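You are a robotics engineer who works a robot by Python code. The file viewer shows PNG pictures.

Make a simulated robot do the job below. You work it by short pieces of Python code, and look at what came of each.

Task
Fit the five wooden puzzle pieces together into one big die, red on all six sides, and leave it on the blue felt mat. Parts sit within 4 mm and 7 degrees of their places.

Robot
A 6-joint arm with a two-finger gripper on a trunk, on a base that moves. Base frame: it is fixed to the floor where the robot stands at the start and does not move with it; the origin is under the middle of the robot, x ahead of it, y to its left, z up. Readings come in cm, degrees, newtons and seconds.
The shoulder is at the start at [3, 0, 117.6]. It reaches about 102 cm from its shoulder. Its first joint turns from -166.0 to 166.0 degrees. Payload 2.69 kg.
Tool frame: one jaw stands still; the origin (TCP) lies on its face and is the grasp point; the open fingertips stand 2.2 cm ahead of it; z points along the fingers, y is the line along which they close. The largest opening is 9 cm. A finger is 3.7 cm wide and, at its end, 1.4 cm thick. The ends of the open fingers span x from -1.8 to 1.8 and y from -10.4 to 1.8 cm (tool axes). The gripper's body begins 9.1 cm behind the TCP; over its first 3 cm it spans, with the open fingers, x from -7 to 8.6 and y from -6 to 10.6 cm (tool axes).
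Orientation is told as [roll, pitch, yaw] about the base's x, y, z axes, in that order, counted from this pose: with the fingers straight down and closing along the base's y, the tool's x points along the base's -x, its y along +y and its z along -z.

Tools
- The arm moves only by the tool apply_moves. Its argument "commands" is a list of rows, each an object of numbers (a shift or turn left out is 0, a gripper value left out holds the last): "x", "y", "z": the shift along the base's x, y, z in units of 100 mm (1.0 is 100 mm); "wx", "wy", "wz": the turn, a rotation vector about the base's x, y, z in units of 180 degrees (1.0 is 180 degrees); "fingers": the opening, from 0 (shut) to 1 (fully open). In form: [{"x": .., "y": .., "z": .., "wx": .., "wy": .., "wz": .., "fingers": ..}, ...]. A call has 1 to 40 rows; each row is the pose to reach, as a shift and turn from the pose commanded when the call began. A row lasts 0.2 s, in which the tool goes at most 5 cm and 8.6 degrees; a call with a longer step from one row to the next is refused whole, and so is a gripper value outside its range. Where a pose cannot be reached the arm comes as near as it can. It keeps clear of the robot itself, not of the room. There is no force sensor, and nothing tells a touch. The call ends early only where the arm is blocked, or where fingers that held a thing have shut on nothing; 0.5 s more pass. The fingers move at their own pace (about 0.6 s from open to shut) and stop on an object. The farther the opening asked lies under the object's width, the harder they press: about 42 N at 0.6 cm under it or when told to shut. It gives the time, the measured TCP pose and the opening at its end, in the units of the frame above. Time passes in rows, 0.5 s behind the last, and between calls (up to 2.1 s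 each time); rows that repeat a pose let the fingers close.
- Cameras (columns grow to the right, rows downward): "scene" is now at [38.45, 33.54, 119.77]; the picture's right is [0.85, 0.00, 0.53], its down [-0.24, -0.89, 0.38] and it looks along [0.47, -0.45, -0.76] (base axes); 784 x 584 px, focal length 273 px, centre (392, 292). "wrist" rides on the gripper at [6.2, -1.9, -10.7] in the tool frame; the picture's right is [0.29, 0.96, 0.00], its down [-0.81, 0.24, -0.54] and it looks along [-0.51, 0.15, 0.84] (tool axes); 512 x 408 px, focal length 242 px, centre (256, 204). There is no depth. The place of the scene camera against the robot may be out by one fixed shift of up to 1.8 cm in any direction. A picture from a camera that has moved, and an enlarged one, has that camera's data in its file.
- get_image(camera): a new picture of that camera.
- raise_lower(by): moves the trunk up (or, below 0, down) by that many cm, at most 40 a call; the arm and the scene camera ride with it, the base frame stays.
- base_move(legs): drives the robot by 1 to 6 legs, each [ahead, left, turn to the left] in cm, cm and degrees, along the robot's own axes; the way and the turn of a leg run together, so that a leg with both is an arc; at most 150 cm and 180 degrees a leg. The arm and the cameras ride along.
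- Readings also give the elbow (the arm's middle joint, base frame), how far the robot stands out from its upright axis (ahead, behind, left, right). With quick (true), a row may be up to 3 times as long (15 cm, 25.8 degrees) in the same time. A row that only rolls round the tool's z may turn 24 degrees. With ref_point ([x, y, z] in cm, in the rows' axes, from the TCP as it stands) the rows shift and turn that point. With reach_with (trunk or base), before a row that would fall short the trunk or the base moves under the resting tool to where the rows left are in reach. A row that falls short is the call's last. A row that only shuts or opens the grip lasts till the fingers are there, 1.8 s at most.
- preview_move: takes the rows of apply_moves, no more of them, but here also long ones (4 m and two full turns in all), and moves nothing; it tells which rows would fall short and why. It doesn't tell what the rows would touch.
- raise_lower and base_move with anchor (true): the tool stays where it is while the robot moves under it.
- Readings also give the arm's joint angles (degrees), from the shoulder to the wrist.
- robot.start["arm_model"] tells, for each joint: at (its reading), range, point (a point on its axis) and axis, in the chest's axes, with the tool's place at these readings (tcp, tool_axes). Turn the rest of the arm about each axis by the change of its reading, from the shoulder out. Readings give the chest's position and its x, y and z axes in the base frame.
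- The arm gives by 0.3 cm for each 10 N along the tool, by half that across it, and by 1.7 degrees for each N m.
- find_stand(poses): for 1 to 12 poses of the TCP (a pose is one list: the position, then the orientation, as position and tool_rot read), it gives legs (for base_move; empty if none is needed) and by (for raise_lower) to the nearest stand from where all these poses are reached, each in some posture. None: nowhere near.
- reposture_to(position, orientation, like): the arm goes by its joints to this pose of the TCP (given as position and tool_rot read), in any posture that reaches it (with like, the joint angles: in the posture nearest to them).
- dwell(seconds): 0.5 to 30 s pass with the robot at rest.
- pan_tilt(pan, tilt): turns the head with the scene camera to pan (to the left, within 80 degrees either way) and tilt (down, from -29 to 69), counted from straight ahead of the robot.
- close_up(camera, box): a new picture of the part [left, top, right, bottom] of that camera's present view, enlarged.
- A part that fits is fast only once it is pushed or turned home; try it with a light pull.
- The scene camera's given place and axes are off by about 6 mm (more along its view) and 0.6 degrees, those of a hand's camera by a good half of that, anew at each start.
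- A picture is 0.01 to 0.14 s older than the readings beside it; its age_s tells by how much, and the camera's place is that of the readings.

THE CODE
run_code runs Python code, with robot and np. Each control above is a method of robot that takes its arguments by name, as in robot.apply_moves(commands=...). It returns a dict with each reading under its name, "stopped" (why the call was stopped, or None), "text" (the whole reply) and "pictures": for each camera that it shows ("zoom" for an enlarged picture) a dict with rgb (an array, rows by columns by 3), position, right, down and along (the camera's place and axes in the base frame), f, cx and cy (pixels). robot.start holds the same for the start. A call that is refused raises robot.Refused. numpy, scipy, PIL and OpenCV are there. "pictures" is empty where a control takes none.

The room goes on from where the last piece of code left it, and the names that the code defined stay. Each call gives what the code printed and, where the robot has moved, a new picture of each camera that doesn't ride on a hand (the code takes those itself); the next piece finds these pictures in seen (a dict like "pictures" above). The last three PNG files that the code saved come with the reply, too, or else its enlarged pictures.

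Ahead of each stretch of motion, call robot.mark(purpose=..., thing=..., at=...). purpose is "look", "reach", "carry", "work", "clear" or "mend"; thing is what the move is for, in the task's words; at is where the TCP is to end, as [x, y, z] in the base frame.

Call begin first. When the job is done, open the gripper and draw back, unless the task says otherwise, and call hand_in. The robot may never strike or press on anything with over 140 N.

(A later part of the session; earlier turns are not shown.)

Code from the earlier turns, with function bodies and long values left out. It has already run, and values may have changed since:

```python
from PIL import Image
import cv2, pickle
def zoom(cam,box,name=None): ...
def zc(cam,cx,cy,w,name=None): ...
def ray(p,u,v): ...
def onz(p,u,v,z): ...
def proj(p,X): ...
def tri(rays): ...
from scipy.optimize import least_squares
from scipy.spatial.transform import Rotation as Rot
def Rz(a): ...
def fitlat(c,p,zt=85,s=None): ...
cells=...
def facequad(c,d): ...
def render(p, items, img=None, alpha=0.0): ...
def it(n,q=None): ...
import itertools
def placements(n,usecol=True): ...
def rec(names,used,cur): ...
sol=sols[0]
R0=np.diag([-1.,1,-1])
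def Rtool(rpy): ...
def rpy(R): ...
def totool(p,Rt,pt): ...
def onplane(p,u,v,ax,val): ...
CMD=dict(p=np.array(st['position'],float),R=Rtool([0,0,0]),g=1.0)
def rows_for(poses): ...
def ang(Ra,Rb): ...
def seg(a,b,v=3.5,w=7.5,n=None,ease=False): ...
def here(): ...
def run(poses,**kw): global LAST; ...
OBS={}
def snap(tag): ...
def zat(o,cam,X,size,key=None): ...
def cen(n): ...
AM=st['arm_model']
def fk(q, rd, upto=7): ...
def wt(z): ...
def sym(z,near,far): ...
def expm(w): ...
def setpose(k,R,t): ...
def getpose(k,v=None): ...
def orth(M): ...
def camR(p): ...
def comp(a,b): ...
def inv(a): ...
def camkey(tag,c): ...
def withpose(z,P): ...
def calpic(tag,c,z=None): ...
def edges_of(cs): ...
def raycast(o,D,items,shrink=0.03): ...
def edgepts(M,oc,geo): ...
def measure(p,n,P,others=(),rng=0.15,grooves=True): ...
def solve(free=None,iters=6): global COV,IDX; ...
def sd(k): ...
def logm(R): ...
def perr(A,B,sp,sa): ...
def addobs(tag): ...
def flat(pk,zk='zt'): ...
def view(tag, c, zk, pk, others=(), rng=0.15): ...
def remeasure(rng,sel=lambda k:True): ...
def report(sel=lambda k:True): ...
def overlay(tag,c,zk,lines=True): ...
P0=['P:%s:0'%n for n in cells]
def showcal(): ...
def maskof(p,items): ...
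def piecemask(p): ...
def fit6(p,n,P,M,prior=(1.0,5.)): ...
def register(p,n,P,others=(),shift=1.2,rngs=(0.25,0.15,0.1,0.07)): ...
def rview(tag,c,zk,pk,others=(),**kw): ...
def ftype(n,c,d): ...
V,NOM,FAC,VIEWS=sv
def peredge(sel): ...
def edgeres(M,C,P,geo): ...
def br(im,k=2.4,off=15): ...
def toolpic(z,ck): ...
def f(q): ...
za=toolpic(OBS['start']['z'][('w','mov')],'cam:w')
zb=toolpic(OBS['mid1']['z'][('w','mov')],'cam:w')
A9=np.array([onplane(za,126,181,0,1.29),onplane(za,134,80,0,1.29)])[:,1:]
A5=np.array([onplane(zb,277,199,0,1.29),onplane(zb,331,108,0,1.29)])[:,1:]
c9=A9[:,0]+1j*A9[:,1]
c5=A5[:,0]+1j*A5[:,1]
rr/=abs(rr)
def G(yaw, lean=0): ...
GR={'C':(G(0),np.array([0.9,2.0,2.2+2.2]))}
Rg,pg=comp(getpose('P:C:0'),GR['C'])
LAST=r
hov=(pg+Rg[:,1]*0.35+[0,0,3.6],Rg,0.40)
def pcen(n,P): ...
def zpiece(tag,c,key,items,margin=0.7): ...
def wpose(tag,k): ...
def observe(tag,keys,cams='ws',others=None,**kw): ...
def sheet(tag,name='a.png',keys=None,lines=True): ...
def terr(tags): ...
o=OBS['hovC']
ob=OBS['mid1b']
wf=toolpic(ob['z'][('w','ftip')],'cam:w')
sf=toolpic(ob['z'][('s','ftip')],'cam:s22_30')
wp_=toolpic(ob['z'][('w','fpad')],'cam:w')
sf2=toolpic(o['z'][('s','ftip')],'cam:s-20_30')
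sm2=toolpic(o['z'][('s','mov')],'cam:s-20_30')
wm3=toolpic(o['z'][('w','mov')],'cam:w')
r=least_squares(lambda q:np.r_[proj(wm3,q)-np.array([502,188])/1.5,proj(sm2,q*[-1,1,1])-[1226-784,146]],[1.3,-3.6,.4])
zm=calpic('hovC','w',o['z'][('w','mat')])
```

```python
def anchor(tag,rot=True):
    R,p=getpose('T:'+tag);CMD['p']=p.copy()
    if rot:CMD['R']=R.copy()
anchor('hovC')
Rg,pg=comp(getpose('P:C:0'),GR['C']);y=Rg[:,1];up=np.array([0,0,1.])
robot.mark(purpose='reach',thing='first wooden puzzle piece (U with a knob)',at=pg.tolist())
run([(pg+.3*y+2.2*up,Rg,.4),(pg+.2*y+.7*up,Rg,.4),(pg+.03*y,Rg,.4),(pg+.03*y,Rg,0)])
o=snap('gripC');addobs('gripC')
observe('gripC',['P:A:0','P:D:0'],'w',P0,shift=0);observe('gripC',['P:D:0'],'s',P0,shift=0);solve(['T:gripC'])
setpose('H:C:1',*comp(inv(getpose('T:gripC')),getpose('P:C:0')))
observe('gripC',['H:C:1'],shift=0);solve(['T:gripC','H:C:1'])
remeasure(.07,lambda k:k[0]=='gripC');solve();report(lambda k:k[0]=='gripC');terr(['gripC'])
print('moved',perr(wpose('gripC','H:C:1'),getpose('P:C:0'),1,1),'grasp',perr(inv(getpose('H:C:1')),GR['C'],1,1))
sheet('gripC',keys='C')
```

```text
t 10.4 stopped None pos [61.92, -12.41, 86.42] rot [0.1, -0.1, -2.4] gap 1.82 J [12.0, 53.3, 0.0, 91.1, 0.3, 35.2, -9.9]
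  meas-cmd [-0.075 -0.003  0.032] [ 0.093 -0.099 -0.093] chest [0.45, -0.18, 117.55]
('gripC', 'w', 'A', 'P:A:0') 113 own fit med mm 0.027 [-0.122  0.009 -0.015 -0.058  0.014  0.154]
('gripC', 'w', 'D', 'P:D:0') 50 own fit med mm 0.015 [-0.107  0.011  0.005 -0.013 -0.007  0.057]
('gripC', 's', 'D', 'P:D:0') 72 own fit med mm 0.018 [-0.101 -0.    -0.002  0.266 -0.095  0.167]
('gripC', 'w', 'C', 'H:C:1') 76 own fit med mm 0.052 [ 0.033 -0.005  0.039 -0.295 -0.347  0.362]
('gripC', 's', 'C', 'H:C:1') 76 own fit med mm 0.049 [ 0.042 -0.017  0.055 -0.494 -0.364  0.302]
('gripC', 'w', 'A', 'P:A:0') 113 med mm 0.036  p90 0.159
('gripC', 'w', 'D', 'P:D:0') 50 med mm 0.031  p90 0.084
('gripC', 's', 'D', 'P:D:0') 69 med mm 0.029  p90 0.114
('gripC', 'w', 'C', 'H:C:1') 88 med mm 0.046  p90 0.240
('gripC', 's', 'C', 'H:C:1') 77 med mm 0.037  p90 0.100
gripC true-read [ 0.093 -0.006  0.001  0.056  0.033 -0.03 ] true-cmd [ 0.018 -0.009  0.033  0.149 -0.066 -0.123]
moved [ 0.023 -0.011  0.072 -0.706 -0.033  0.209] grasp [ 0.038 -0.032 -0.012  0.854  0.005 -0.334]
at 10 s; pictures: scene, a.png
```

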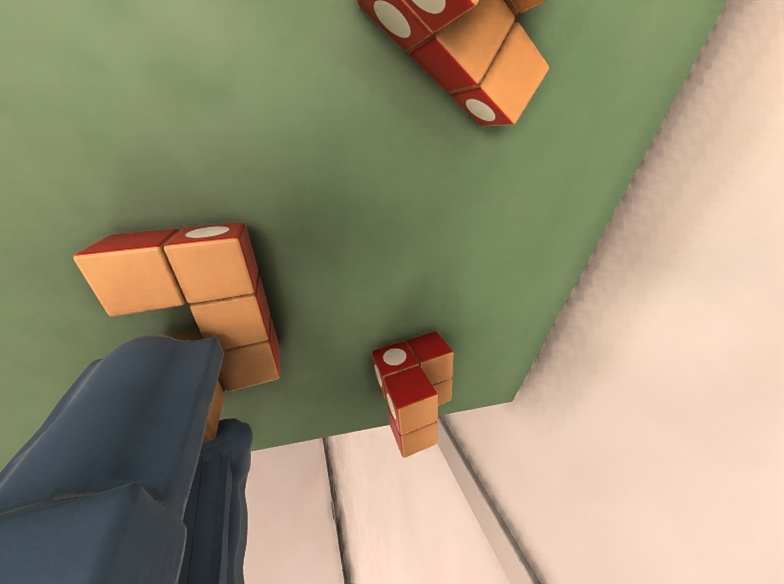

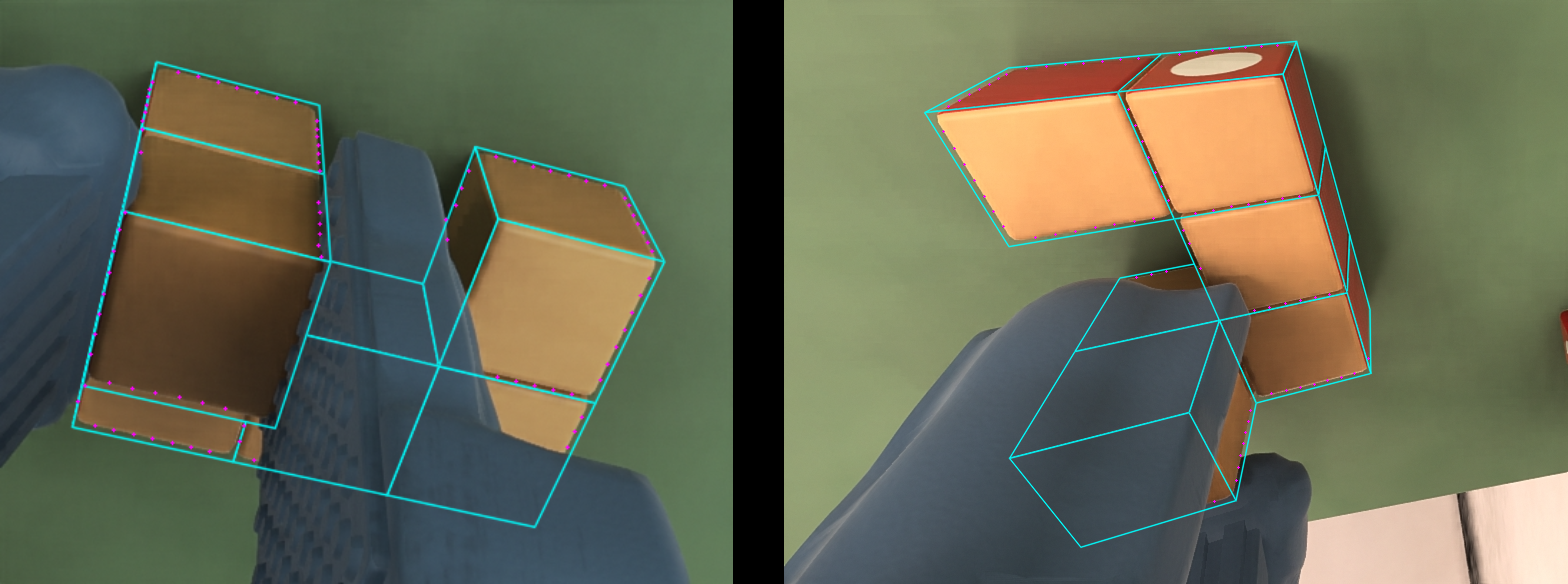

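```python
lib3=r'''
def boxpts(lo,hi,d):
    ax=[np.linspace(a,b,max(2,int(np.ceil((b-a)/d))+1)) for a,b in zip(lo,hi)]
    P=np.stack(np.meshgrid(*ax,indexing='ij'),-1).reshape(-1,3)
    return P[(np.isclose(P,lo)|np.isclose(P,hi)).any(1)]
def rbox(lo,hi,r,d):
    P=boxpts(lo,hi,d);Q=np.clip(P,np.array(lo)+r,np.array(hi)-r);v=P-Q
    return Q+r*v/np.linalg.norm(v,axis=1)[:,None]
FIXP=np.vstack([boxpts([-1.62,0,-3.2],[1.62,.95,2.2],.2),boxpts([-.8,.9,-3.2],[.8,1.7,2.15],.3),boxpts([-1.8,0.1,-9.1],[1.8,2.4,-3.2],.5)])
MOV0=np.vstack([rbox([-1.9,-5.6,-.2],[1.9,-3.62,1.62],.4,.2),boxpts([-1.3,-4.4,-2.7],[1.3,-3.85,.4],.3),boxpts([-1.7,-6.4,-8.6],[1.7,-4.3,0],.5)])
BODY=np.vstack([boxpts([-5.6,-6,-20],[8.6,11.5,-9.1],1.),boxpts([-5,-5,-29],[5,5,-20],1.5)])
_s=np.random.default_rng(0).normal(size=(150,3));_s/=np.linalg.norm(_s,axis=1)[:,None]
HEAD=np.vstack([np.array([-4.3,7,-7.5])*(1-t)+t*np.array([-.8,8,-16.5])+3.2*_s for t in(0,.3,.6,1)])
def movpts(gap):
    pv=np.array([0,-4.3,-8.6]);return (MOV0-pv)@Rot.from_euler('x',(gap-3.6)/9.5).as_matrix().T+pv
def piecepts(n): return np.vstack([boxpts(np.array(c)*2.+.01,np.array(c)*2.+1.99,.33) for c in cells[n]])
PP={n:piecepts(n) for n in cells}
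def dbox(P,lo,hi):
    q=np.maximum(np.array(lo)-P,P-np.array(hi));return np.linalg.norm(np.maximum(q,0),axis=1)+np.minimum(q.max(1),0)
TAB=(Rz(-15.0),np.array([31.4,-12.6,82.]))
def dobst(X,world):
    L=(X-TAB[1])@TAB[0];out=dict(table=dbox(L,[0,0,-3],[51.7,130,0]).min(),wall=(51.7-L[:,0]).min(),mat=dbox(L,[2.1,12.5,0],[19.2,36.6,.17]).min())
    out['tin']=dbox(X,[62.4,11.5,82],[67.4,16.5,84]).min()
    out['card']=dbox((X-[72.5,22.7,82])@Rz(-18.5),[0,0,0],[10,25,14]).min()
    for n,(R,t) in world.items():
        Lp=(X-t)@R;Lp=Lp[np.argsort(np.linalg.norm(Lp-2.5,axis=1))[:2500]];out[n]=min(dbox(Lp,np.array(c)*2.,np.array(c)*2.+2).min() for c in cells[n])
    return out
def clear(poses,world,held=None,gap=None,sub=2,lim=1.5,start=None):
    res={};prev=start or poses[0]
    for i,b in enumerate(poses):
        for p,R,g in seg(prev,b,n=sub):
            parts=dict(fix=FIXP,mov=movpts(gap if gap is not None else g*9),body=BODY,head=HEAD)
            if held:parts['held']=PP[held[0]]@held[1][0].T+held[1][1]
            for k,P in parts.items():
                for ob,d in dobst(P@R.T+p,world).items():
                    if d<res.get((k,ob),(99,))[0]:res[(k,ob)]=(d,i)
        prev=b
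    print('clearance:',', '.join('%s-%s %.2f@%d'%(k[0],k[1],v[0],v[1]) for k,v in sorted(res.items(),key=lambda a:a[1][0]) if v[0]<(lim if k[0] in('fix','mov','held') else 4)))
def path(way,v=4.2,w=8.0,blend=0.45,slow=(0.5,0.5)):
    # way: list of (p,R,g); corners are rounded; returns rows (without the first pose)
    L=[max(np.linalg.norm(np.array(b[0])-a[0])/v,ang(a[1],b[1])/w,1e-3) for a,b in zip(way,way[1:])]
    def lerp(a,b,t): return (np.array(a[0])*(1-t)+np.array(b[0])*t,expm(Rot.from_matrix(b[1]@a[1].T).as_rotvec()*t)@a[1],b[2])
    D=[way[0]];cur=way[0]
    for i in range(1,len(way)):
        if i==len(way)-1: D+=[lerp(cur,way[i],t) for t in np.linspace(0,1,80)[1:]];break
        a=lerp(way[i-1],way[i],1-min(blend,1.0/L[i-1]));b=lerp(way[i],way[i+1],min(blend,1.0/L[i]))
        D+=[lerp(cur,a,t) for t in np.linspace(0,1,80)[1:]]
        for t in np.linspace(0,1,30)[1:]:
            q=lerp(lerp(a,way[i],t),lerp(way[i],b,t),t);D.append((q[0],q[1],way[i][2] if t<.5 else way[i+1][2]))
        cur=b
    S=np.r_[0,np.cumsum([max(np.linalg.norm(b[0]-a[0])/v,ang(a[1],b[1])/w,1e-9) for a,b in zip(D,D[1:])])]
    k=max(0,int(np.ceil(S[-1]-sum(slow))));st_=np.array([slow[0]]+[1]*k+[slow[1]]);out=[]
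    for s_ in np.cumsum(st_)/st_.sum()*S[-1]:
        j=min(max(np.searchsorted(S,s_),1),len(D)-1);out.append(lerp(D[j-1],D[j],min(1,(s_-S[j-1])/(S[j]-S[j-1]))))
    return out
def pv(poses):
    t=robot.preview_move(commands=rows_for(poses))['text'];print('preview:',t);return t.startswith('every row is in reach')
'''
open('lib3.py','w').write(lib3);exec(lib3)
PSI=75.;DIE=(Rz(PSI),np.array([48,8.6,82.18])-Rz(PSI)@[3,3,0])
def indie(n):
    R,t,_=sol[n];return R.astype(float),(t+.5-R@np.array([.5,.5,.5]))*2.0
WORLD={n:getpose('P:%s:0'%n) for n in 'ABDE'}
H=getpose('H:C:1');Rp,pp=comp(comp(DIE,indie('C')),inv(H));print(pp,rpy(Rp))
p0,R0_,_=here()
P=path([here(),(p0+3.5*up,R0_,0),(pp+3.5*up,Rp,0),(pp+.6*up,Rp,0)])
print(len(P));clear(P,WORLD,('C',H),gap=1.9);assert pv(P)
robot.mark(purpose='carry',thing='first wooden puzzle piece, to the blue felt mat',at=pp.tolist())
run(P)
o=snap('hovC2');addobs('hovC2');setpose('H:C:2',*H);observe('hovC2',['H:C:2'],shift=0);solve(['T:hovC2','H:C:2']);terr(['hovC2'])
print('grasp',perr(inv(getpose('H:C:2')),GR['C'],1,1));print('vs target',perr(wpose('hovC2','H:C:2'),comp(DIE,indie('C')),1,1))
Image.fromarray(o['w']['rgb']).save('a.png')
```

```text
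[48.981  8.273 86.568] [ 0.854  0.007 74.666]
12
clearance: held-mat 0.62@11, held-table 0.79@11
preview: every row is in reach
t 13.4 stopped None pos [48.82, 8.27, 87.38] rot [0.8, -0.1, 74.7] gap 1.82 J [-10.0, 42.0, 0.0, 118.1, 1.2, 20.5, -65.9]
  meas-cmd [-0.161 -0.003  0.212] [ 0.089 -0.08   0.034] chest [0.4, 0.03, 117.6]
('hovC2', 'w', 'C', 'H:C:2') 82 own fit med mm 0.083 [-0.008  0.014 -0.038 -0.138  0.219  0.159]
('hovC2', 's', 'C', 'H:C:2') none
hovC2 true-read [ 0.059  0.012 -0.087 -0.076  0.026  0.072] true-cmd [-0.102  0.01   0.125  0.013 -0.054  0.106]
grasp [ 0.041 -0.037  0.005  0.824  0.047 -0.394]
vs target [-0.101  0.018  0.707  0.062 -0.036  0.166]
at 13 s; pictures: scene, a.png
```

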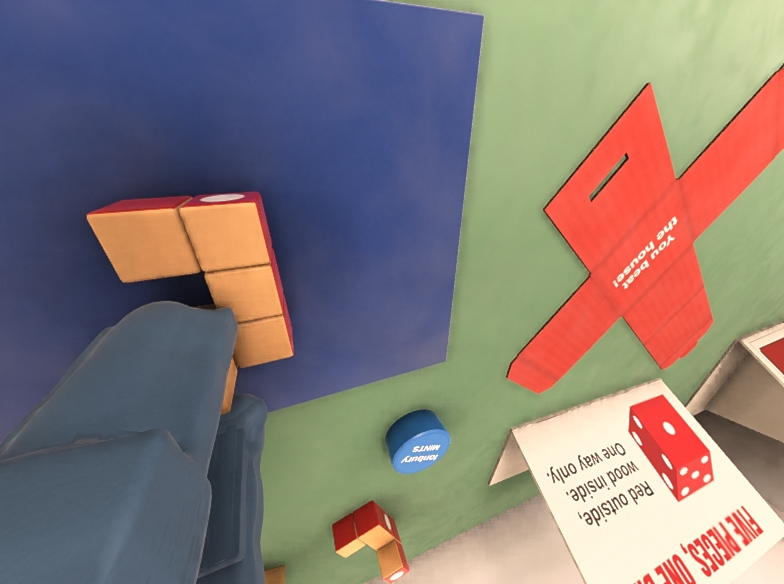

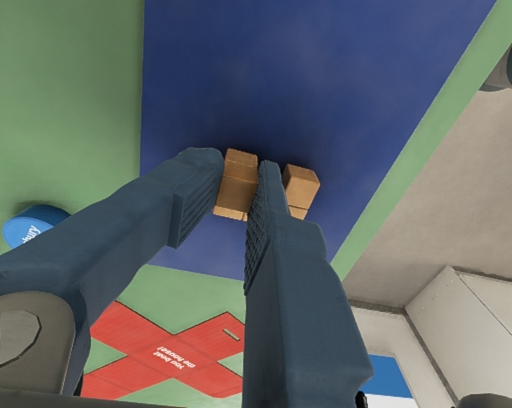

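```python
print(LAST['head pan, tilt'],totool(o['s'],o['R'],o['p'])['position'])
V['shift']=np.array([0.8,1.1,0.6]);FAC['shift']=(['shift'],lambda v:v/1.5,False)
for ck in[k for k in V if k.startswith('cam:s')]:V[ck][:3]-=R0.T@V['shift']
def campose(T,C,sh,c):
    R,t=comp(T,C);return (R,t+sh) if c=='s' else (R,t)
def calpic(tag,c,z=None):
    z=OBS[tag][c] if z is None else z
    return withpose(z,campose(getpose('T:'+tag),getpose(camkey(tag,c)),V['shift'],c))
def addfac(key):
    tag,c,zk,pk=key;M=VIEWS[key][1];tk='T:'+tag;ck=camkey(tag,c)
    if M is None: FAC.pop(key,None);return
    def f(a,b,d,g,sh):
        T=getpose(tk,a);P=getpose(pk,d)
        return edgeres(M,campose(T,getpose(ck,b),sh,c),P if pk[0]=='P' else comp(T,P),g)*M['w']
    FAC[key]=([tk,ck,pk,'geo','shift'],f,True)
def view(tag,c,zk,pk,others=(),rng=0.15):
    p=calpic(tag,c,OBS[tag]['z'][(c,zk)])
    M=measure(p,pk.split(':')[1],wpose(tag,pk),[(k.split(':')[1],wpose(tag,k)) for k in others if k!=pk],rng)
    VIEWS[(tag,c,zk,pk)]=(others,M);addfac((tag,c,zk,pk))
def rview(tag,c,zk,pk,others=(),**kw):
    p=calpic(tag,c,OBS[tag]['z'][(c,zk)]);n=pk.split(':')[1]
    P,M=register(p,n,wpose(tag,pk),[(k.split(':')[1],wpose(tag,k)) for k in others if k!=pk],**kw)
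    if M is not None and len(M['w'])<20:M=None
    VIEWS[(tag,c,zk,pk)]=(others,M);addfac((tag,c,zk,pk));return P
for k in VIEWS:addfac(k)
FAC['sameC']=(['H:C:1','H:C:2'],lambda a,b:perr(getpose('H:C:1',a),getpose('H:C:2',b),0.02,0.2),False)
observe('hovC2',['H:C:2','P:A:0'],'s',shift=0.8);solve()
for rg in(0.15,0.07):remeasure(rg,lambda k:k[0]=='hovC2');solve()
report(lambda k:k[0]=='hovC2');showcal();print(V['shift'],sd('shift'));terr(['hovC2'])
print('vs target',perr(wpose('hovC2','H:C:2'),comp(DIE,indie('C')),1,1))
sheet('hovC2')
zs=zoom('scene',[415,338,479,386]);o['z'][('s','m1')]=zs;Image.fromarray(zs['rgb']).save('b.png')
```

```text
[-20.0, 30.0] [-3.777  5.414 -5.778]
('hovC2', 'w', 'C', 'H:C:2') 81 med mm 0.057  p90 0.287
('hovC2', 's', 'C', 'H:C:2') 58 med mm 0.019  p90 0.065
('hovC2', 's', 'A', 'P:A:0') 94 med mm 0.029  p90 0.083
geo [ 1.999  0.007  0.147  0.009  0.062 -0.001  0.002] [0.001 0.001 0.005 0.002 0.004 0.003 0.003] zt [82.008] [0.069]
cam:w [  6.442  -1.839 -10.559] [ 0.288  0.06   0.08  -0.381 -0.049  0.318] [0.041 0.038 0.058]
cam:s-32_27 [-5.642  7.223 -7.177] [ 0.364  1.173 -0.45  -0.212  0.034  0.026] [0.044 0.041 0.411]
cam:s22_30 [ 3.777  6.597 -6.34 ] [-0.356  1.201 -0.331 -0.131  0.033  0.155] [0.052 0.054 0.411]
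cam:s-20_30 [-3.628  6.596 -6.323] [ 0.169  1.178 -0.455 -0.332 -0.006  0.047] [0.044 0.04  0.41 ]
[0.98  0.011 0.266] [0.01  0.005 0.411]
hovC2 true-read [ 0.048 -0.002 -0.055 -0.068  0.013  0.008] true-cmd [-0.112 -0.004  0.157  0.022 -0.067  0.042]
vs target [-0.144 -0.018  0.755  0.072 -0.107  0.131]
at 13 s; pictures: a.png, b.png
```

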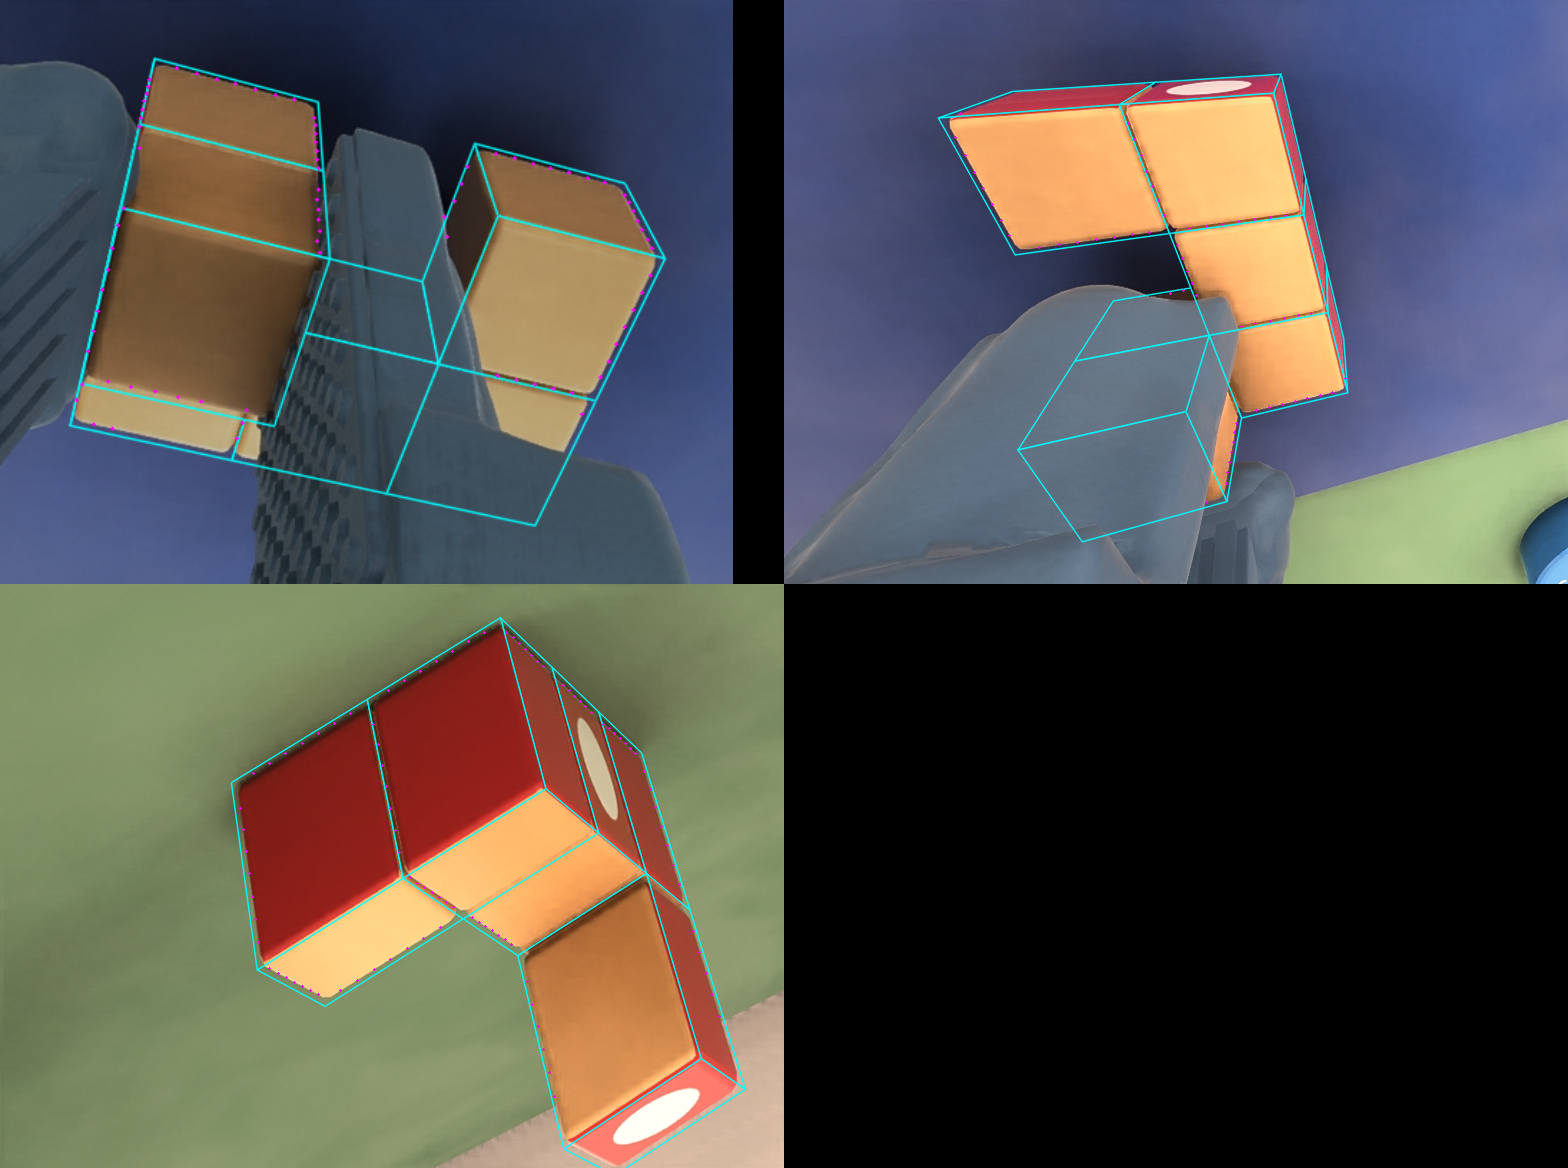

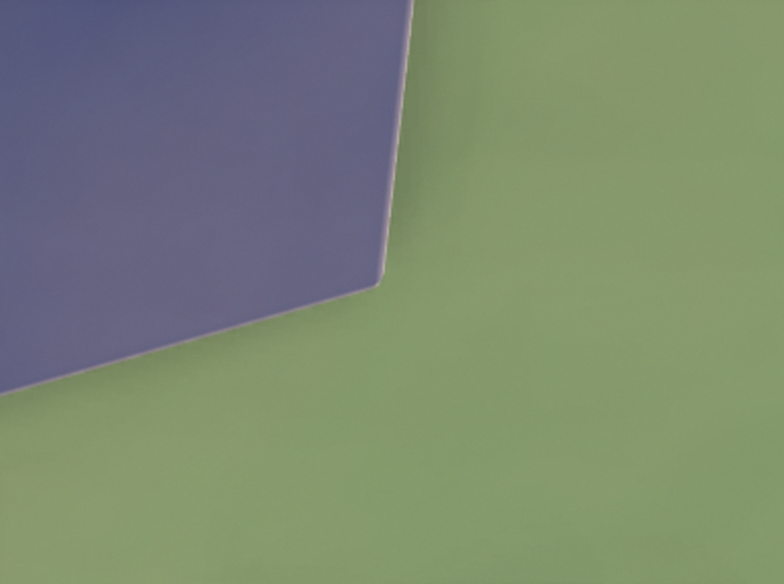

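```python
src=open('lib.py').read();src=src[src.index('def measure'):src.index('def edgeres')]
src=src.replace("pc=(pr[:,0]-pr[:,1])/(pr[:,0]+pr[:,1]+10)","pc=pness(pr)").replace('<0.33','<0.36')
def pness(a): return np.minimum((a[...,0]-a[...,1])/(a[...,0]+a[...,1]+10)+.03,(a[...,0]-a[...,2])/(a[...,0]+a[...,2]+10)-.05)
def piecemask(p): return pness(p['rgb'].astype(float))>0.07
exec(src)
print('mat top',tri([ray(calpic('hovC2','s',zs),382,284),ray(calpic('mid1','w',OBS['mid1']['z'][('w','m1')]),651-512,235)]))
T=getpose('T:hovC2');zlow=wpose('hovC2','H:C:2')[1][2];dz=zlow-82.21;print(dz)
p0,Rp,_=here()
robot.mark(purpose='carry',thing='first wooden puzzle piece, onto the blue felt mat',at=(T[1]-dz*up).tolist())
run([(p0-.7*dz*up,Rp,0),(p0-dz*up,Rp,0),(p0-dz*up,Rp,0.33)])
o=snap('relC');addobs('relC');setpose('P:C:1',*wpose('relC','H:C:2'))
observe('relC',['P:A:0'],'s',shift=0);observe('relC',['P:C:1'],shift=0);solve(['T:relC','P:C:1'])
remeasure(.07,lambda k:k[0]=='relC');solve();report(lambda k:k[0]=='relC');terr(['hovC2','relC'])
print('vs target',perr(getpose('P:C:1'),comp(DIE,indie('C')),1,1),'vs held',perr(getpose('P:C:1'),wpose('relC','H:C:2'),1,1))
```

```text
mat top (array([58.955, 17.796, 82.443]), [np.float64(0.006468446491803427), np.float64(0.006468446491806544)])
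0.7252595680596841
t 15.2 stopped None pos [48.93, 8.08, 86.42] rot [1.1, 0.0, 74.6] gap 3.01 J [-9.8, 43.1, 0.0, 117.7, 1.4, 19.9, -66.1]
  meas-cmd [-0.051 -0.193 -0.022] [ 0.072  0.236 -0.066] chest [0.42, 0.02, 117.59]
('relC', 's', 'A', 'P:A:0') 86 med mm 0.031  p90 0.113
('relC', 'w', 'C', 'P:C:1') 87 med mm 0.040  p90 0.094
('relC', 's', 'C', 'P:C:1') 55 med mm 0.029  p90 0.079
hovC2 true-read [ 0.039 -0.009 -0.066 -0.069  0.054  0.005] true-cmd [-0.122 -0.011  0.146  0.02  -0.026  0.039]
relC true-read [ 0.016  0.035  0.051 -0.018 -0.176  0.001] true-cmd [-0.035 -0.158  0.029  0.055  0.059 -0.065]
vs target [ 0.08  -0.024  0.134  0.362  0.021  0.522] vs held [0.144 0.149 0.238 0.209 0.034 0.497]
at 15 s; pictures: scene, 101_zoom.png, 102_zoom.png, 103_zoom.png
```

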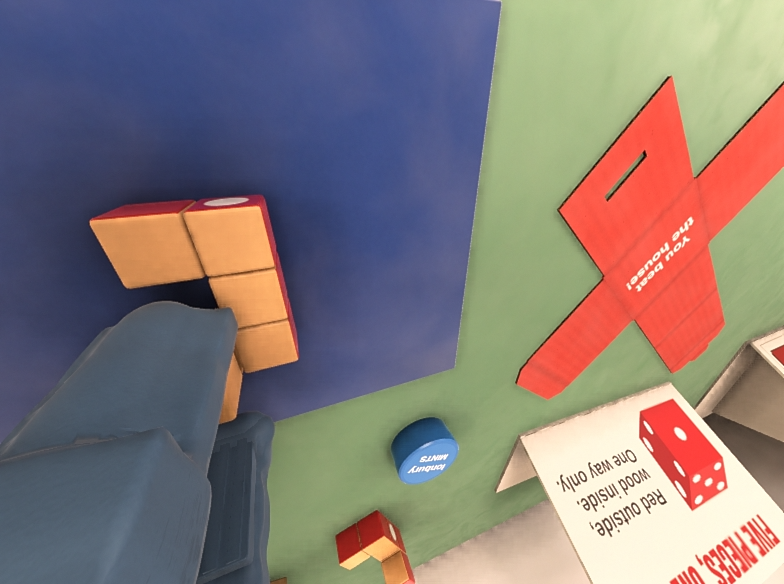

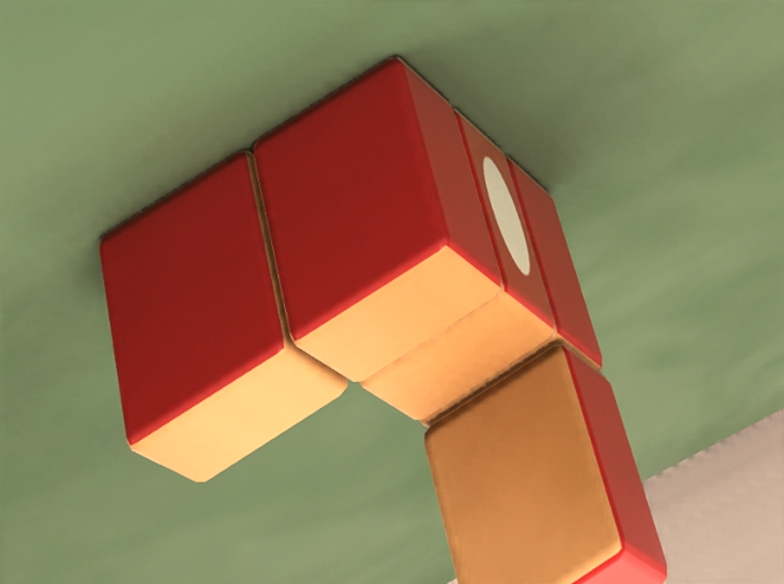

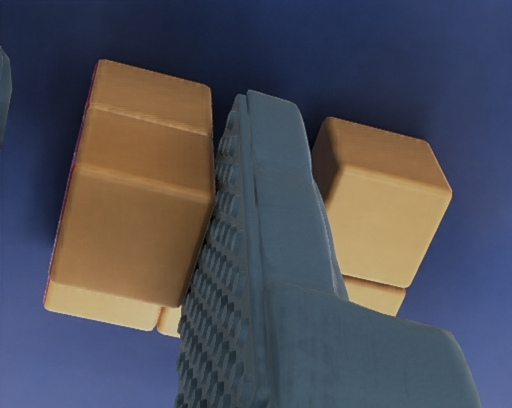

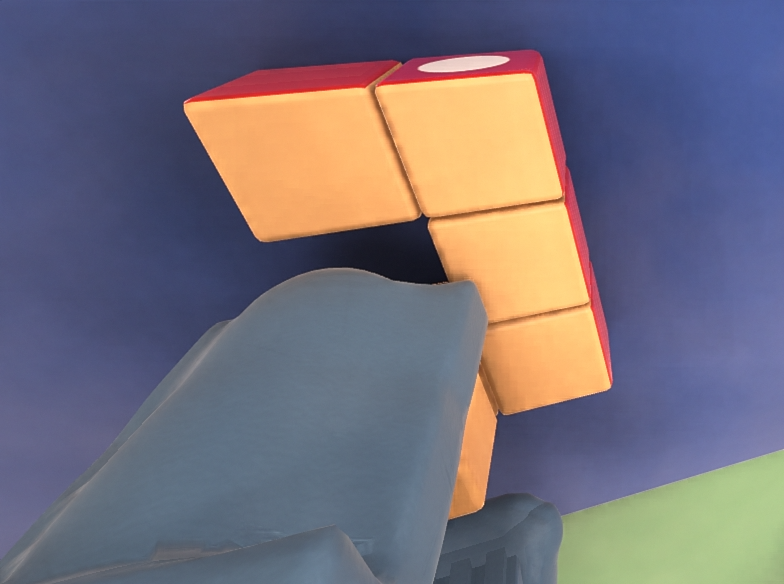

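```python
WORLD={n:getpose('P:%s:0'%n) for n in 'ABDE'};WORLD['C']=getpose('P:C:1')
GR['B']=(G(90),np.array([0,-0.1,3.9]))
Rg,pg=comp(getpose('P:B:0'),GR['B']);y=Rg[:,1];print(pg,rpy(Rg))
p0,Rp,g0=here();y0=Rp[:,1]
P=path([here(),(p0+.3*y0+.5*up,Rp,g0),(p0+.3*y0+4.5*up,Rp,.38),(pg+.4*y+.2*Rg[:,0]+5.5*up,Rg,.38),(pg+.4*y+.2*Rg[:,0]+3.2*up,Rg,.38)],slow=(.2,.4))
print(len(P));clear(P,WORLD);assert pv(P)
robot.mark(purpose='reach',thing='second wooden puzzle piece (T with two knobs)',at=pg.tolist())
run(P)
def look(tag,static,free=(),cams='ws',shift=0,full=True):
    o=snap(tag);addobs(tag);keys=list(static)+list(free)
    observe(tag,keys,cams,shift=shift);fr=['T:'+tag]+list(free);solve(fr)
    for rg in(.12,.06):remeasure(rg,lambda k:k[0]==tag);solve(fr)
    if full:solve()
    report(lambda k:k[0]==tag);terr([tag]);Image.fromarray(o['w']['rgb']).save('w.png');return o
o=look('hovB',['P:B:0','P:A:0','P:D:0'])
```

```text
[69.848 -2.719 85.883] [-0.    -0.013 55.828]
9
clearance: fix-C 0.29@1, mov-C 0.64@0, fix-B 0.98@8
preview: every row is in reach
t 18.1 stopped None pos [69.24, -2.74, 89.11] rot [0.1, -0.3, 55.6] gap 3.39 J [2.5, 57.0, 0.0, 76.9, 0.5, 45.6, -58.5]
  meas-cmd [-0.164 -0.08   0.028] [ 0.294 -0.079 -0.228] chest [0.4, 0.12, 117.5]
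('hovB', 'w', 'B', 'P:B:0') 69 med mm 0.048  p90 0.123
('hovB', 'w', 'A', 'P:A:0') 75 med mm 0.027  p90 0.124
('hovB', 's', 'B', 'P:B:0') 86 med mm 0.034  p90 0.120
('hovB', 's', 'A', 'P:A:0') 83 med mm 0.022  p90 0.069
('hovB', 's', 'D', 'P:D:0') none
hovB true-read [ 0.069 -0.006 -0.019  0.065 -0.09  -0.002] true-cmd [-0.095 -0.086  0.008  0.358 -0.169 -0.23 ]
at 18 s; pictures: scene, w.png
```

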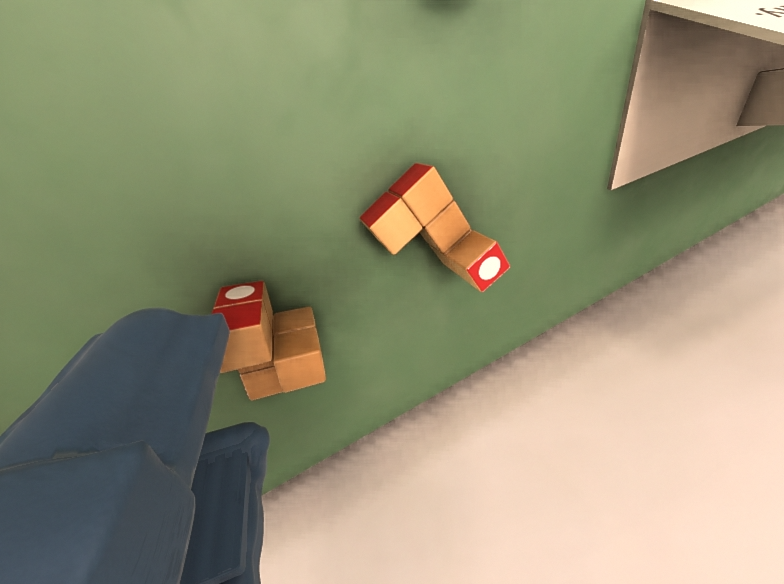

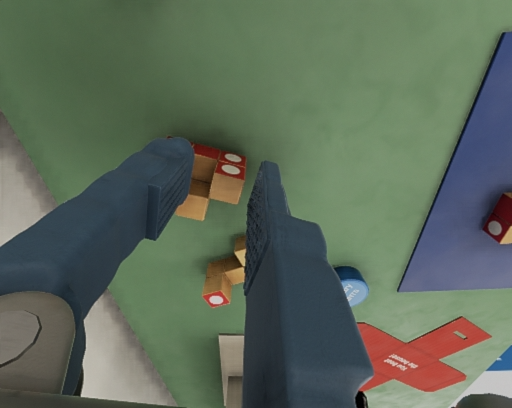

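```python
def jac(rd):
    q=rd['joint angles'];R,t=fk(q,rd);tcp=R@np.array(AM['tcp'])+t;J=[]
    for i in(0,1,3,4,5,6):
        R,t=fk(q,rd,i);a=R@np.array(AM['axis'][i]);P=R@np.array(AM['point'][i])+t
        J.append(np.r_[np.cross(a,tcp-P)*np.pi/180,a])
    return np.array(J).T
def jerr(tags):
    for t in tags:
        o=OBS[t];e=perr(getpose('T:'+t),(o['cmd'][1],o['cmd'][0]),1,1);print(t,e,'dq',np.linalg.solve(jac(o['rd']),e),o['rd']['chest position'],o['rd']['chest axes'][2])
GR['B']=(G(90),np.array([0,-0.12,3.9]))
Rg,pg=comp(getpose('P:B:0'),GR['B']);y=Rg[:,1];x=Rg[:,0];cor=np.array([.05,.05,0])
P=[(pg+cor+.3*y+.12*x+1.9*up,Rg,.38),(pg+cor+.2*y+.05*x+.6*up,Rg,.38),(pg+cor+.04*y,Rg,.38)]
clear(P,WORLD)
run(P)
o=look('atB',['P:B:0','P:A:0'],full=False)
print('grasp',perr(comp(inv(getpose('P:B:0')),getpose('T:atB')),GR['B'],1,1))
jerr(['gripC','hovC2','relC','hovB','atB'])
```

```text
clearance: fix-B -0.00@2, mov-B 0.14@2
t 19.3 stopped None pos [69.73, -2.76, 85.94] rot [0.1, -0.3, 55.6] gap 3.39 J [2.5, 60.7, 0.0, 74.9, 0.6, 44.0, -58.5]
  meas-cmd [-0.153 -0.093  0.049] [ 0.293 -0.088 -0.217] chest [0.4, 0.12, 117.51]
('atB', 'w', 'B', 'P:B:0') 71 med mm 0.072  p90 0.175
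('atB', 'w', 'A', 'P:A:0') 73 med mm 0.050  p90 0.165
('atB', 's', 'B', 'P:B:0') 38 med mm 0.050  p90 0.310
('atB', 's', 'A', 'P:A:0') 90 med mm 0.040  p90 0.092
atB true-read [ 0.007  0.046 -0.061  0.08  -0.04   0.014] true-cmd [-0.147 -0.046 -0.012  0.373 -0.128 -0.203]
grasp [-0.122 -0.051 -0.012  0.381  0.104 -0.202]
gripC [ 0.011  0.008  0.044  0.184 -0.074 -0.124] dq [ 0.068 -0.052  0.024  0.338 -0.005 -0.219] [0.45, -0.18, 117.55] [0.0037, -0.0007, 1.0]
hovC2 [-0.123 -0.019  0.146  0.008 -0.025  0.019] dq [-0.002 -0.279  0.282  0.01  -0.029 -0.026] [0.4, 0.03, 117.6] [0.003, 0.0005, 1.0]
relC [-0.036 -0.165  0.028  0.043  0.06  -0.087] dq [ 0.219 -0.063  0.085  0.148  0.033 -0.272] [0.42, 0.02, 117.59] [0.0032, 0.0004, 1.0]
hovB [-0.095 -0.086  0.008  0.358 -0.169 -0.23 ] dq [ 0.21  -0.196  0.423  0.515 -0.377 -0.341] [0.4, 0.12, 117.5] [0.0041, -0.0002, 1.0]
atB [-0.147 -0.046 -0.012  0.373 -0.128 -0.203] dq [ 0.181 -0.219  0.527  0.55  -0.417 -0.375] [0.4, 0.12, 117.51] [0.0041, -0.0002, 1.0]
at 19 s; pictures: scene, w.png
```

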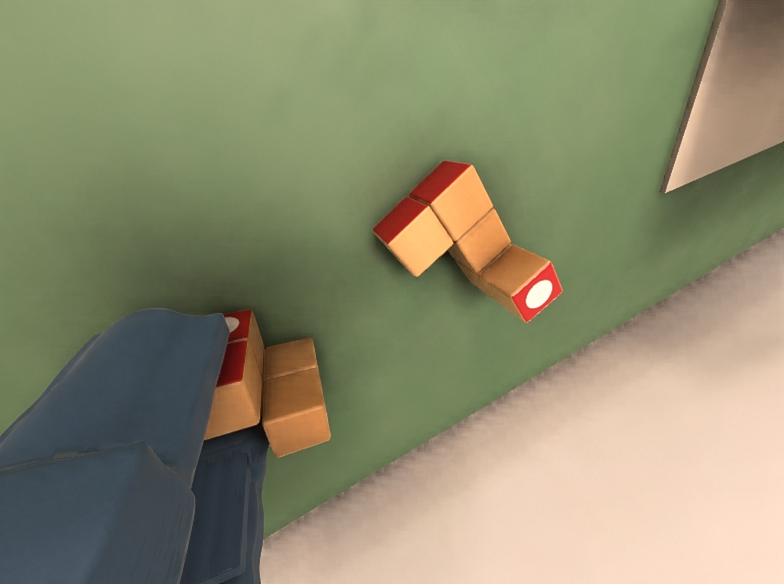

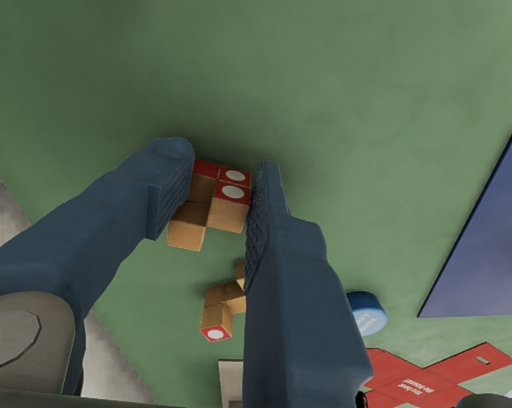

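```python
p0,Rp,_=here()
run([(p0-.08*Rp[:,1],Rp,0)])
setpose('H:B:1',*inv(GR['B']))
o=look('gripB',['P:A:0'],['H:B:1'],full=False)
print('grasp',perr(inv(getpose('H:B:1')),GR['B'],1,1),'moved',perr(wpose('gripB','H:B:1'),getpose('P:B:0'),1,1))
jerr(['atB','gripB']);sheet('gripB',keys='B')
```

```text
t 20.1 stopped None pos [69.95, -2.8, 86.07] rot [0.0, -0.5, 55.5] gap 1.79 J [2.6, 60.8, 0.0, 74.4, 0.6, 44.3, -58.6]
  meas-cmd [ 0.    -0.088  0.179] [ 0.402 -0.284 -0.317] chest [0.39, 0.12, 117.51]
('gripB', 'w', 'A', 'P:A:0') 69 med mm 0.045  p90 0.158
('gripB', 'w', 'B', 'H:B:1') 59 med mm 0.067  p90 0.229
('gripB', 's', 'A', 'P:A:0') 89 med mm 0.027  p90 0.079
('gripB', 's', 'B', 'H:B:1') 41 med mm 0.031  p90 0.290
gripB true-read [-0.068  0.05  -0.114 -0.079  0.094  0.048] true-cmd [-0.067 -0.038  0.066  0.322 -0.19  -0.27 ]
grasp [ 0.002  0.025  0.048  0.349  0.508 -0.248] moved [ 0.028 -0.047  0.017 -0.253 -0.414 -0.024]
atB [-0.147 -0.046 -0.012  0.373 -0.128 -0.203] dq [ 0.181 -0.219  0.527  0.55  -0.417 -0.375] [0.4, 0.12, 117.51] [0.0041, -0.0002, 1.0]
gripB [-0.067 -0.038  0.066  0.322 -0.19  -0.27 ] dq [ 0.153 -0.235  0.409  0.477 -0.349 -0.225] [0.39, 0.12, 117.51] [0.004, -0.0002, 1.0]
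at 20 s; pictures: scene, w.png, a.png
```

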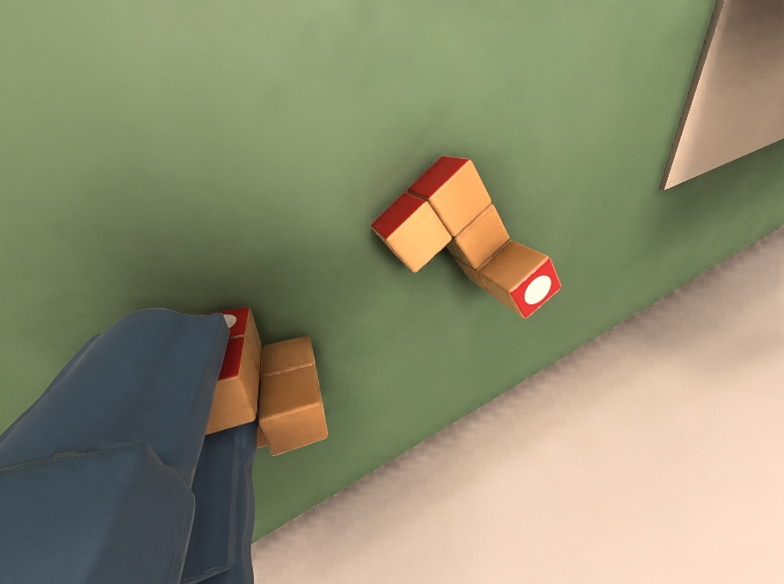

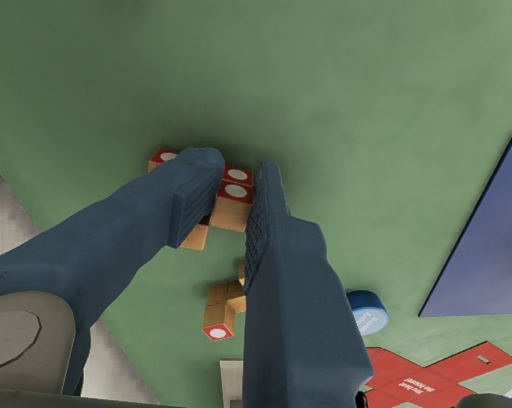

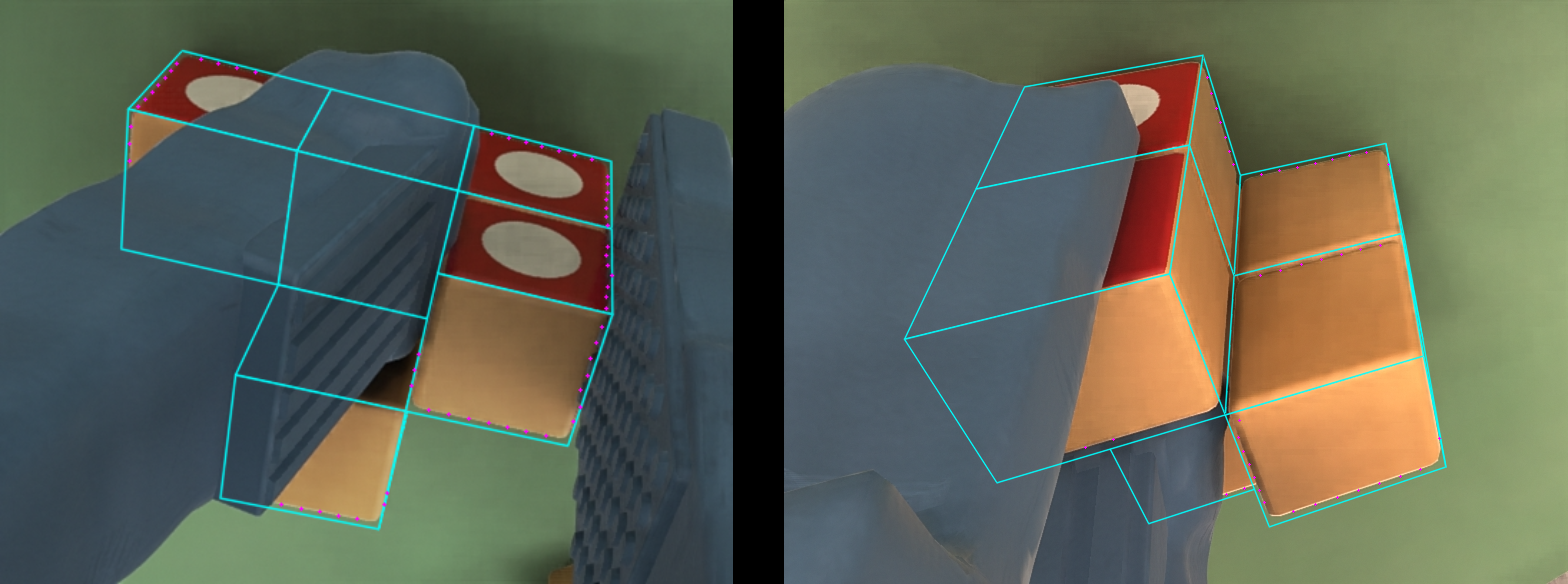

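```python
src=src.replace("ok=(pc[idx-ke]>0.06)&(pc[idx+ke]<0.02)","ok=(pc[idx-ke]>0.06)&(pc[idx+ke]<0.055)&(pc[idx-ke]-pc[idx+ke]>0.05)");exec(src)
def level(P,z=None):
    R,t=P;yaw=np.degrees(np.arctan2(R[1,0]-R[0,1],R[0,0]+R[1,1]));c=R@[3,3,1.]+t;t=c-Rz(yaw)@[3,3,1.]
    if z is not None:t[2]=z
    return Rz(yaw),t
DIE=level(comp(getpose('P:C:1'),inv(indie('C'))));print(DIE)
del WORLD['B'];H=getpose('H:B:1');Rp,pp=comp(comp(DIE,indie('B')),inv(H));di,dj=DIE[0][:,0],DIE[0][:,1];print(pp,rpy(Rp))
MEAN=np.array([-.09,-.06,.08])
p0,R0_,_=here()
P=path([here(),(p0+5*up,R0_,0),(pp+6*up+.6*dj-1.0*di,Rp,0),(pp-MEAN+2.7*up+.35*dj-.25*di,Rp,0)],slow=(.5,.3))
print(len(P));clear(P,WORLD,('B',H),gap=1.9);assert pv(P)
robot.mark(purpose='carry',thing='second wooden puzzle piece, into the slot of the first',at=pp.tolist())
run(P)
V['zm']=np.array([82.33]);flat('P:C:1','zm')
setpose('H:B:2',*H);FAC['sameB']=(['H:B:1','H:B:2'],lambda a,b:perr(getpose('H:B:1',a),getpose('H:B:2',b),0.03,0.4),False)
o=look('hovB2',['P:C:1','P:A:0'],['H:B:2'],shift=0.3)
def rel(tag,k,ref='P:C:1',at=None):
    # misplacement of k in the die frame set by ref, told at the die point 'at'
    n=k.split(':')[1];D=comp(wpose(tag,ref),inv(indie(ref.split(':')[1])));E=comp(comp(inv(D),wpose(tag,k)),inv(indie(n)))
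    at=np.array(at if at is not None else (np.mean(list(sol[n][2]),0)+.5)*2,float)
    return np.r_[E[0]@at+E[1]-at,np.degrees(logm(E[0]))]
print('rel',rel('hovB2','H:B:2',at=[3,3,0]),'zm',V['zm']);jerr(['hovB2']);sheet('hovB2',keys='BC')
```

```text
(array([[ 0.251, -0.968,  0.   ],
       [ 0.968,  0.251,  0.   ],
       [ 0.   ,  0.   ,  1.   ]]), array([50.229,  4.908, 82.322]))
[44.4    6.322 86.27 ] [ 0.509 -0.348 75.218]
10
clearance: held-C 0.14@9, mov-C 1.34@9
preview: every row is in reach
t 22.5 stopped None pos [44.14, 6.15, 89.0] rot [0.4, -0.7, 75.1] gap 1.79 J [-8.2, 36.4, 0.0, 127.7, 2.8, 15.8, -69.6]
  meas-cmd [ 0.052 -0.077  0.11 ] [ 0.313 -0.195 -0.119] chest [0.41, 0.16, 117.47]
('hovB2', 'w', 'C', 'P:C:1') 6 med mm 0.054  p90 0.062
('hovB2', 'w', 'B', 'H:B:2') 60 med mm 0.063  p90 0.331
('hovB2', 's', 'C', 'P:C:1') 92 med mm 0.024  p90 0.078
('hovB2', 's', 'A', 'P:A:0') 89 med mm 0.042  p90 0.095
('hovB2', 's', 'B', 'H:B:2') 57 med mm 0.034  p90 0.217
hovB2 true-read [-0.082  0.103 -0.011 -0.077 -0.026 -0.093] true-cmd [-0.031  0.025  0.098  0.236 -0.222 -0.212]
rel [-0.128  0.303  2.699 -0.032 -0.292 -0.272] zm [82.357]
hovB2 [-0.031  0.025  0.098  0.236 -0.222 -0.212] dq [ 0.075 -0.219  0.247  0.789 -0.274 -0.626] [0.41, 0.16, 117.47] [0.0032, 0.0003, 1.0]
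at 22 s; pictures: scene, w.png, a.png
```

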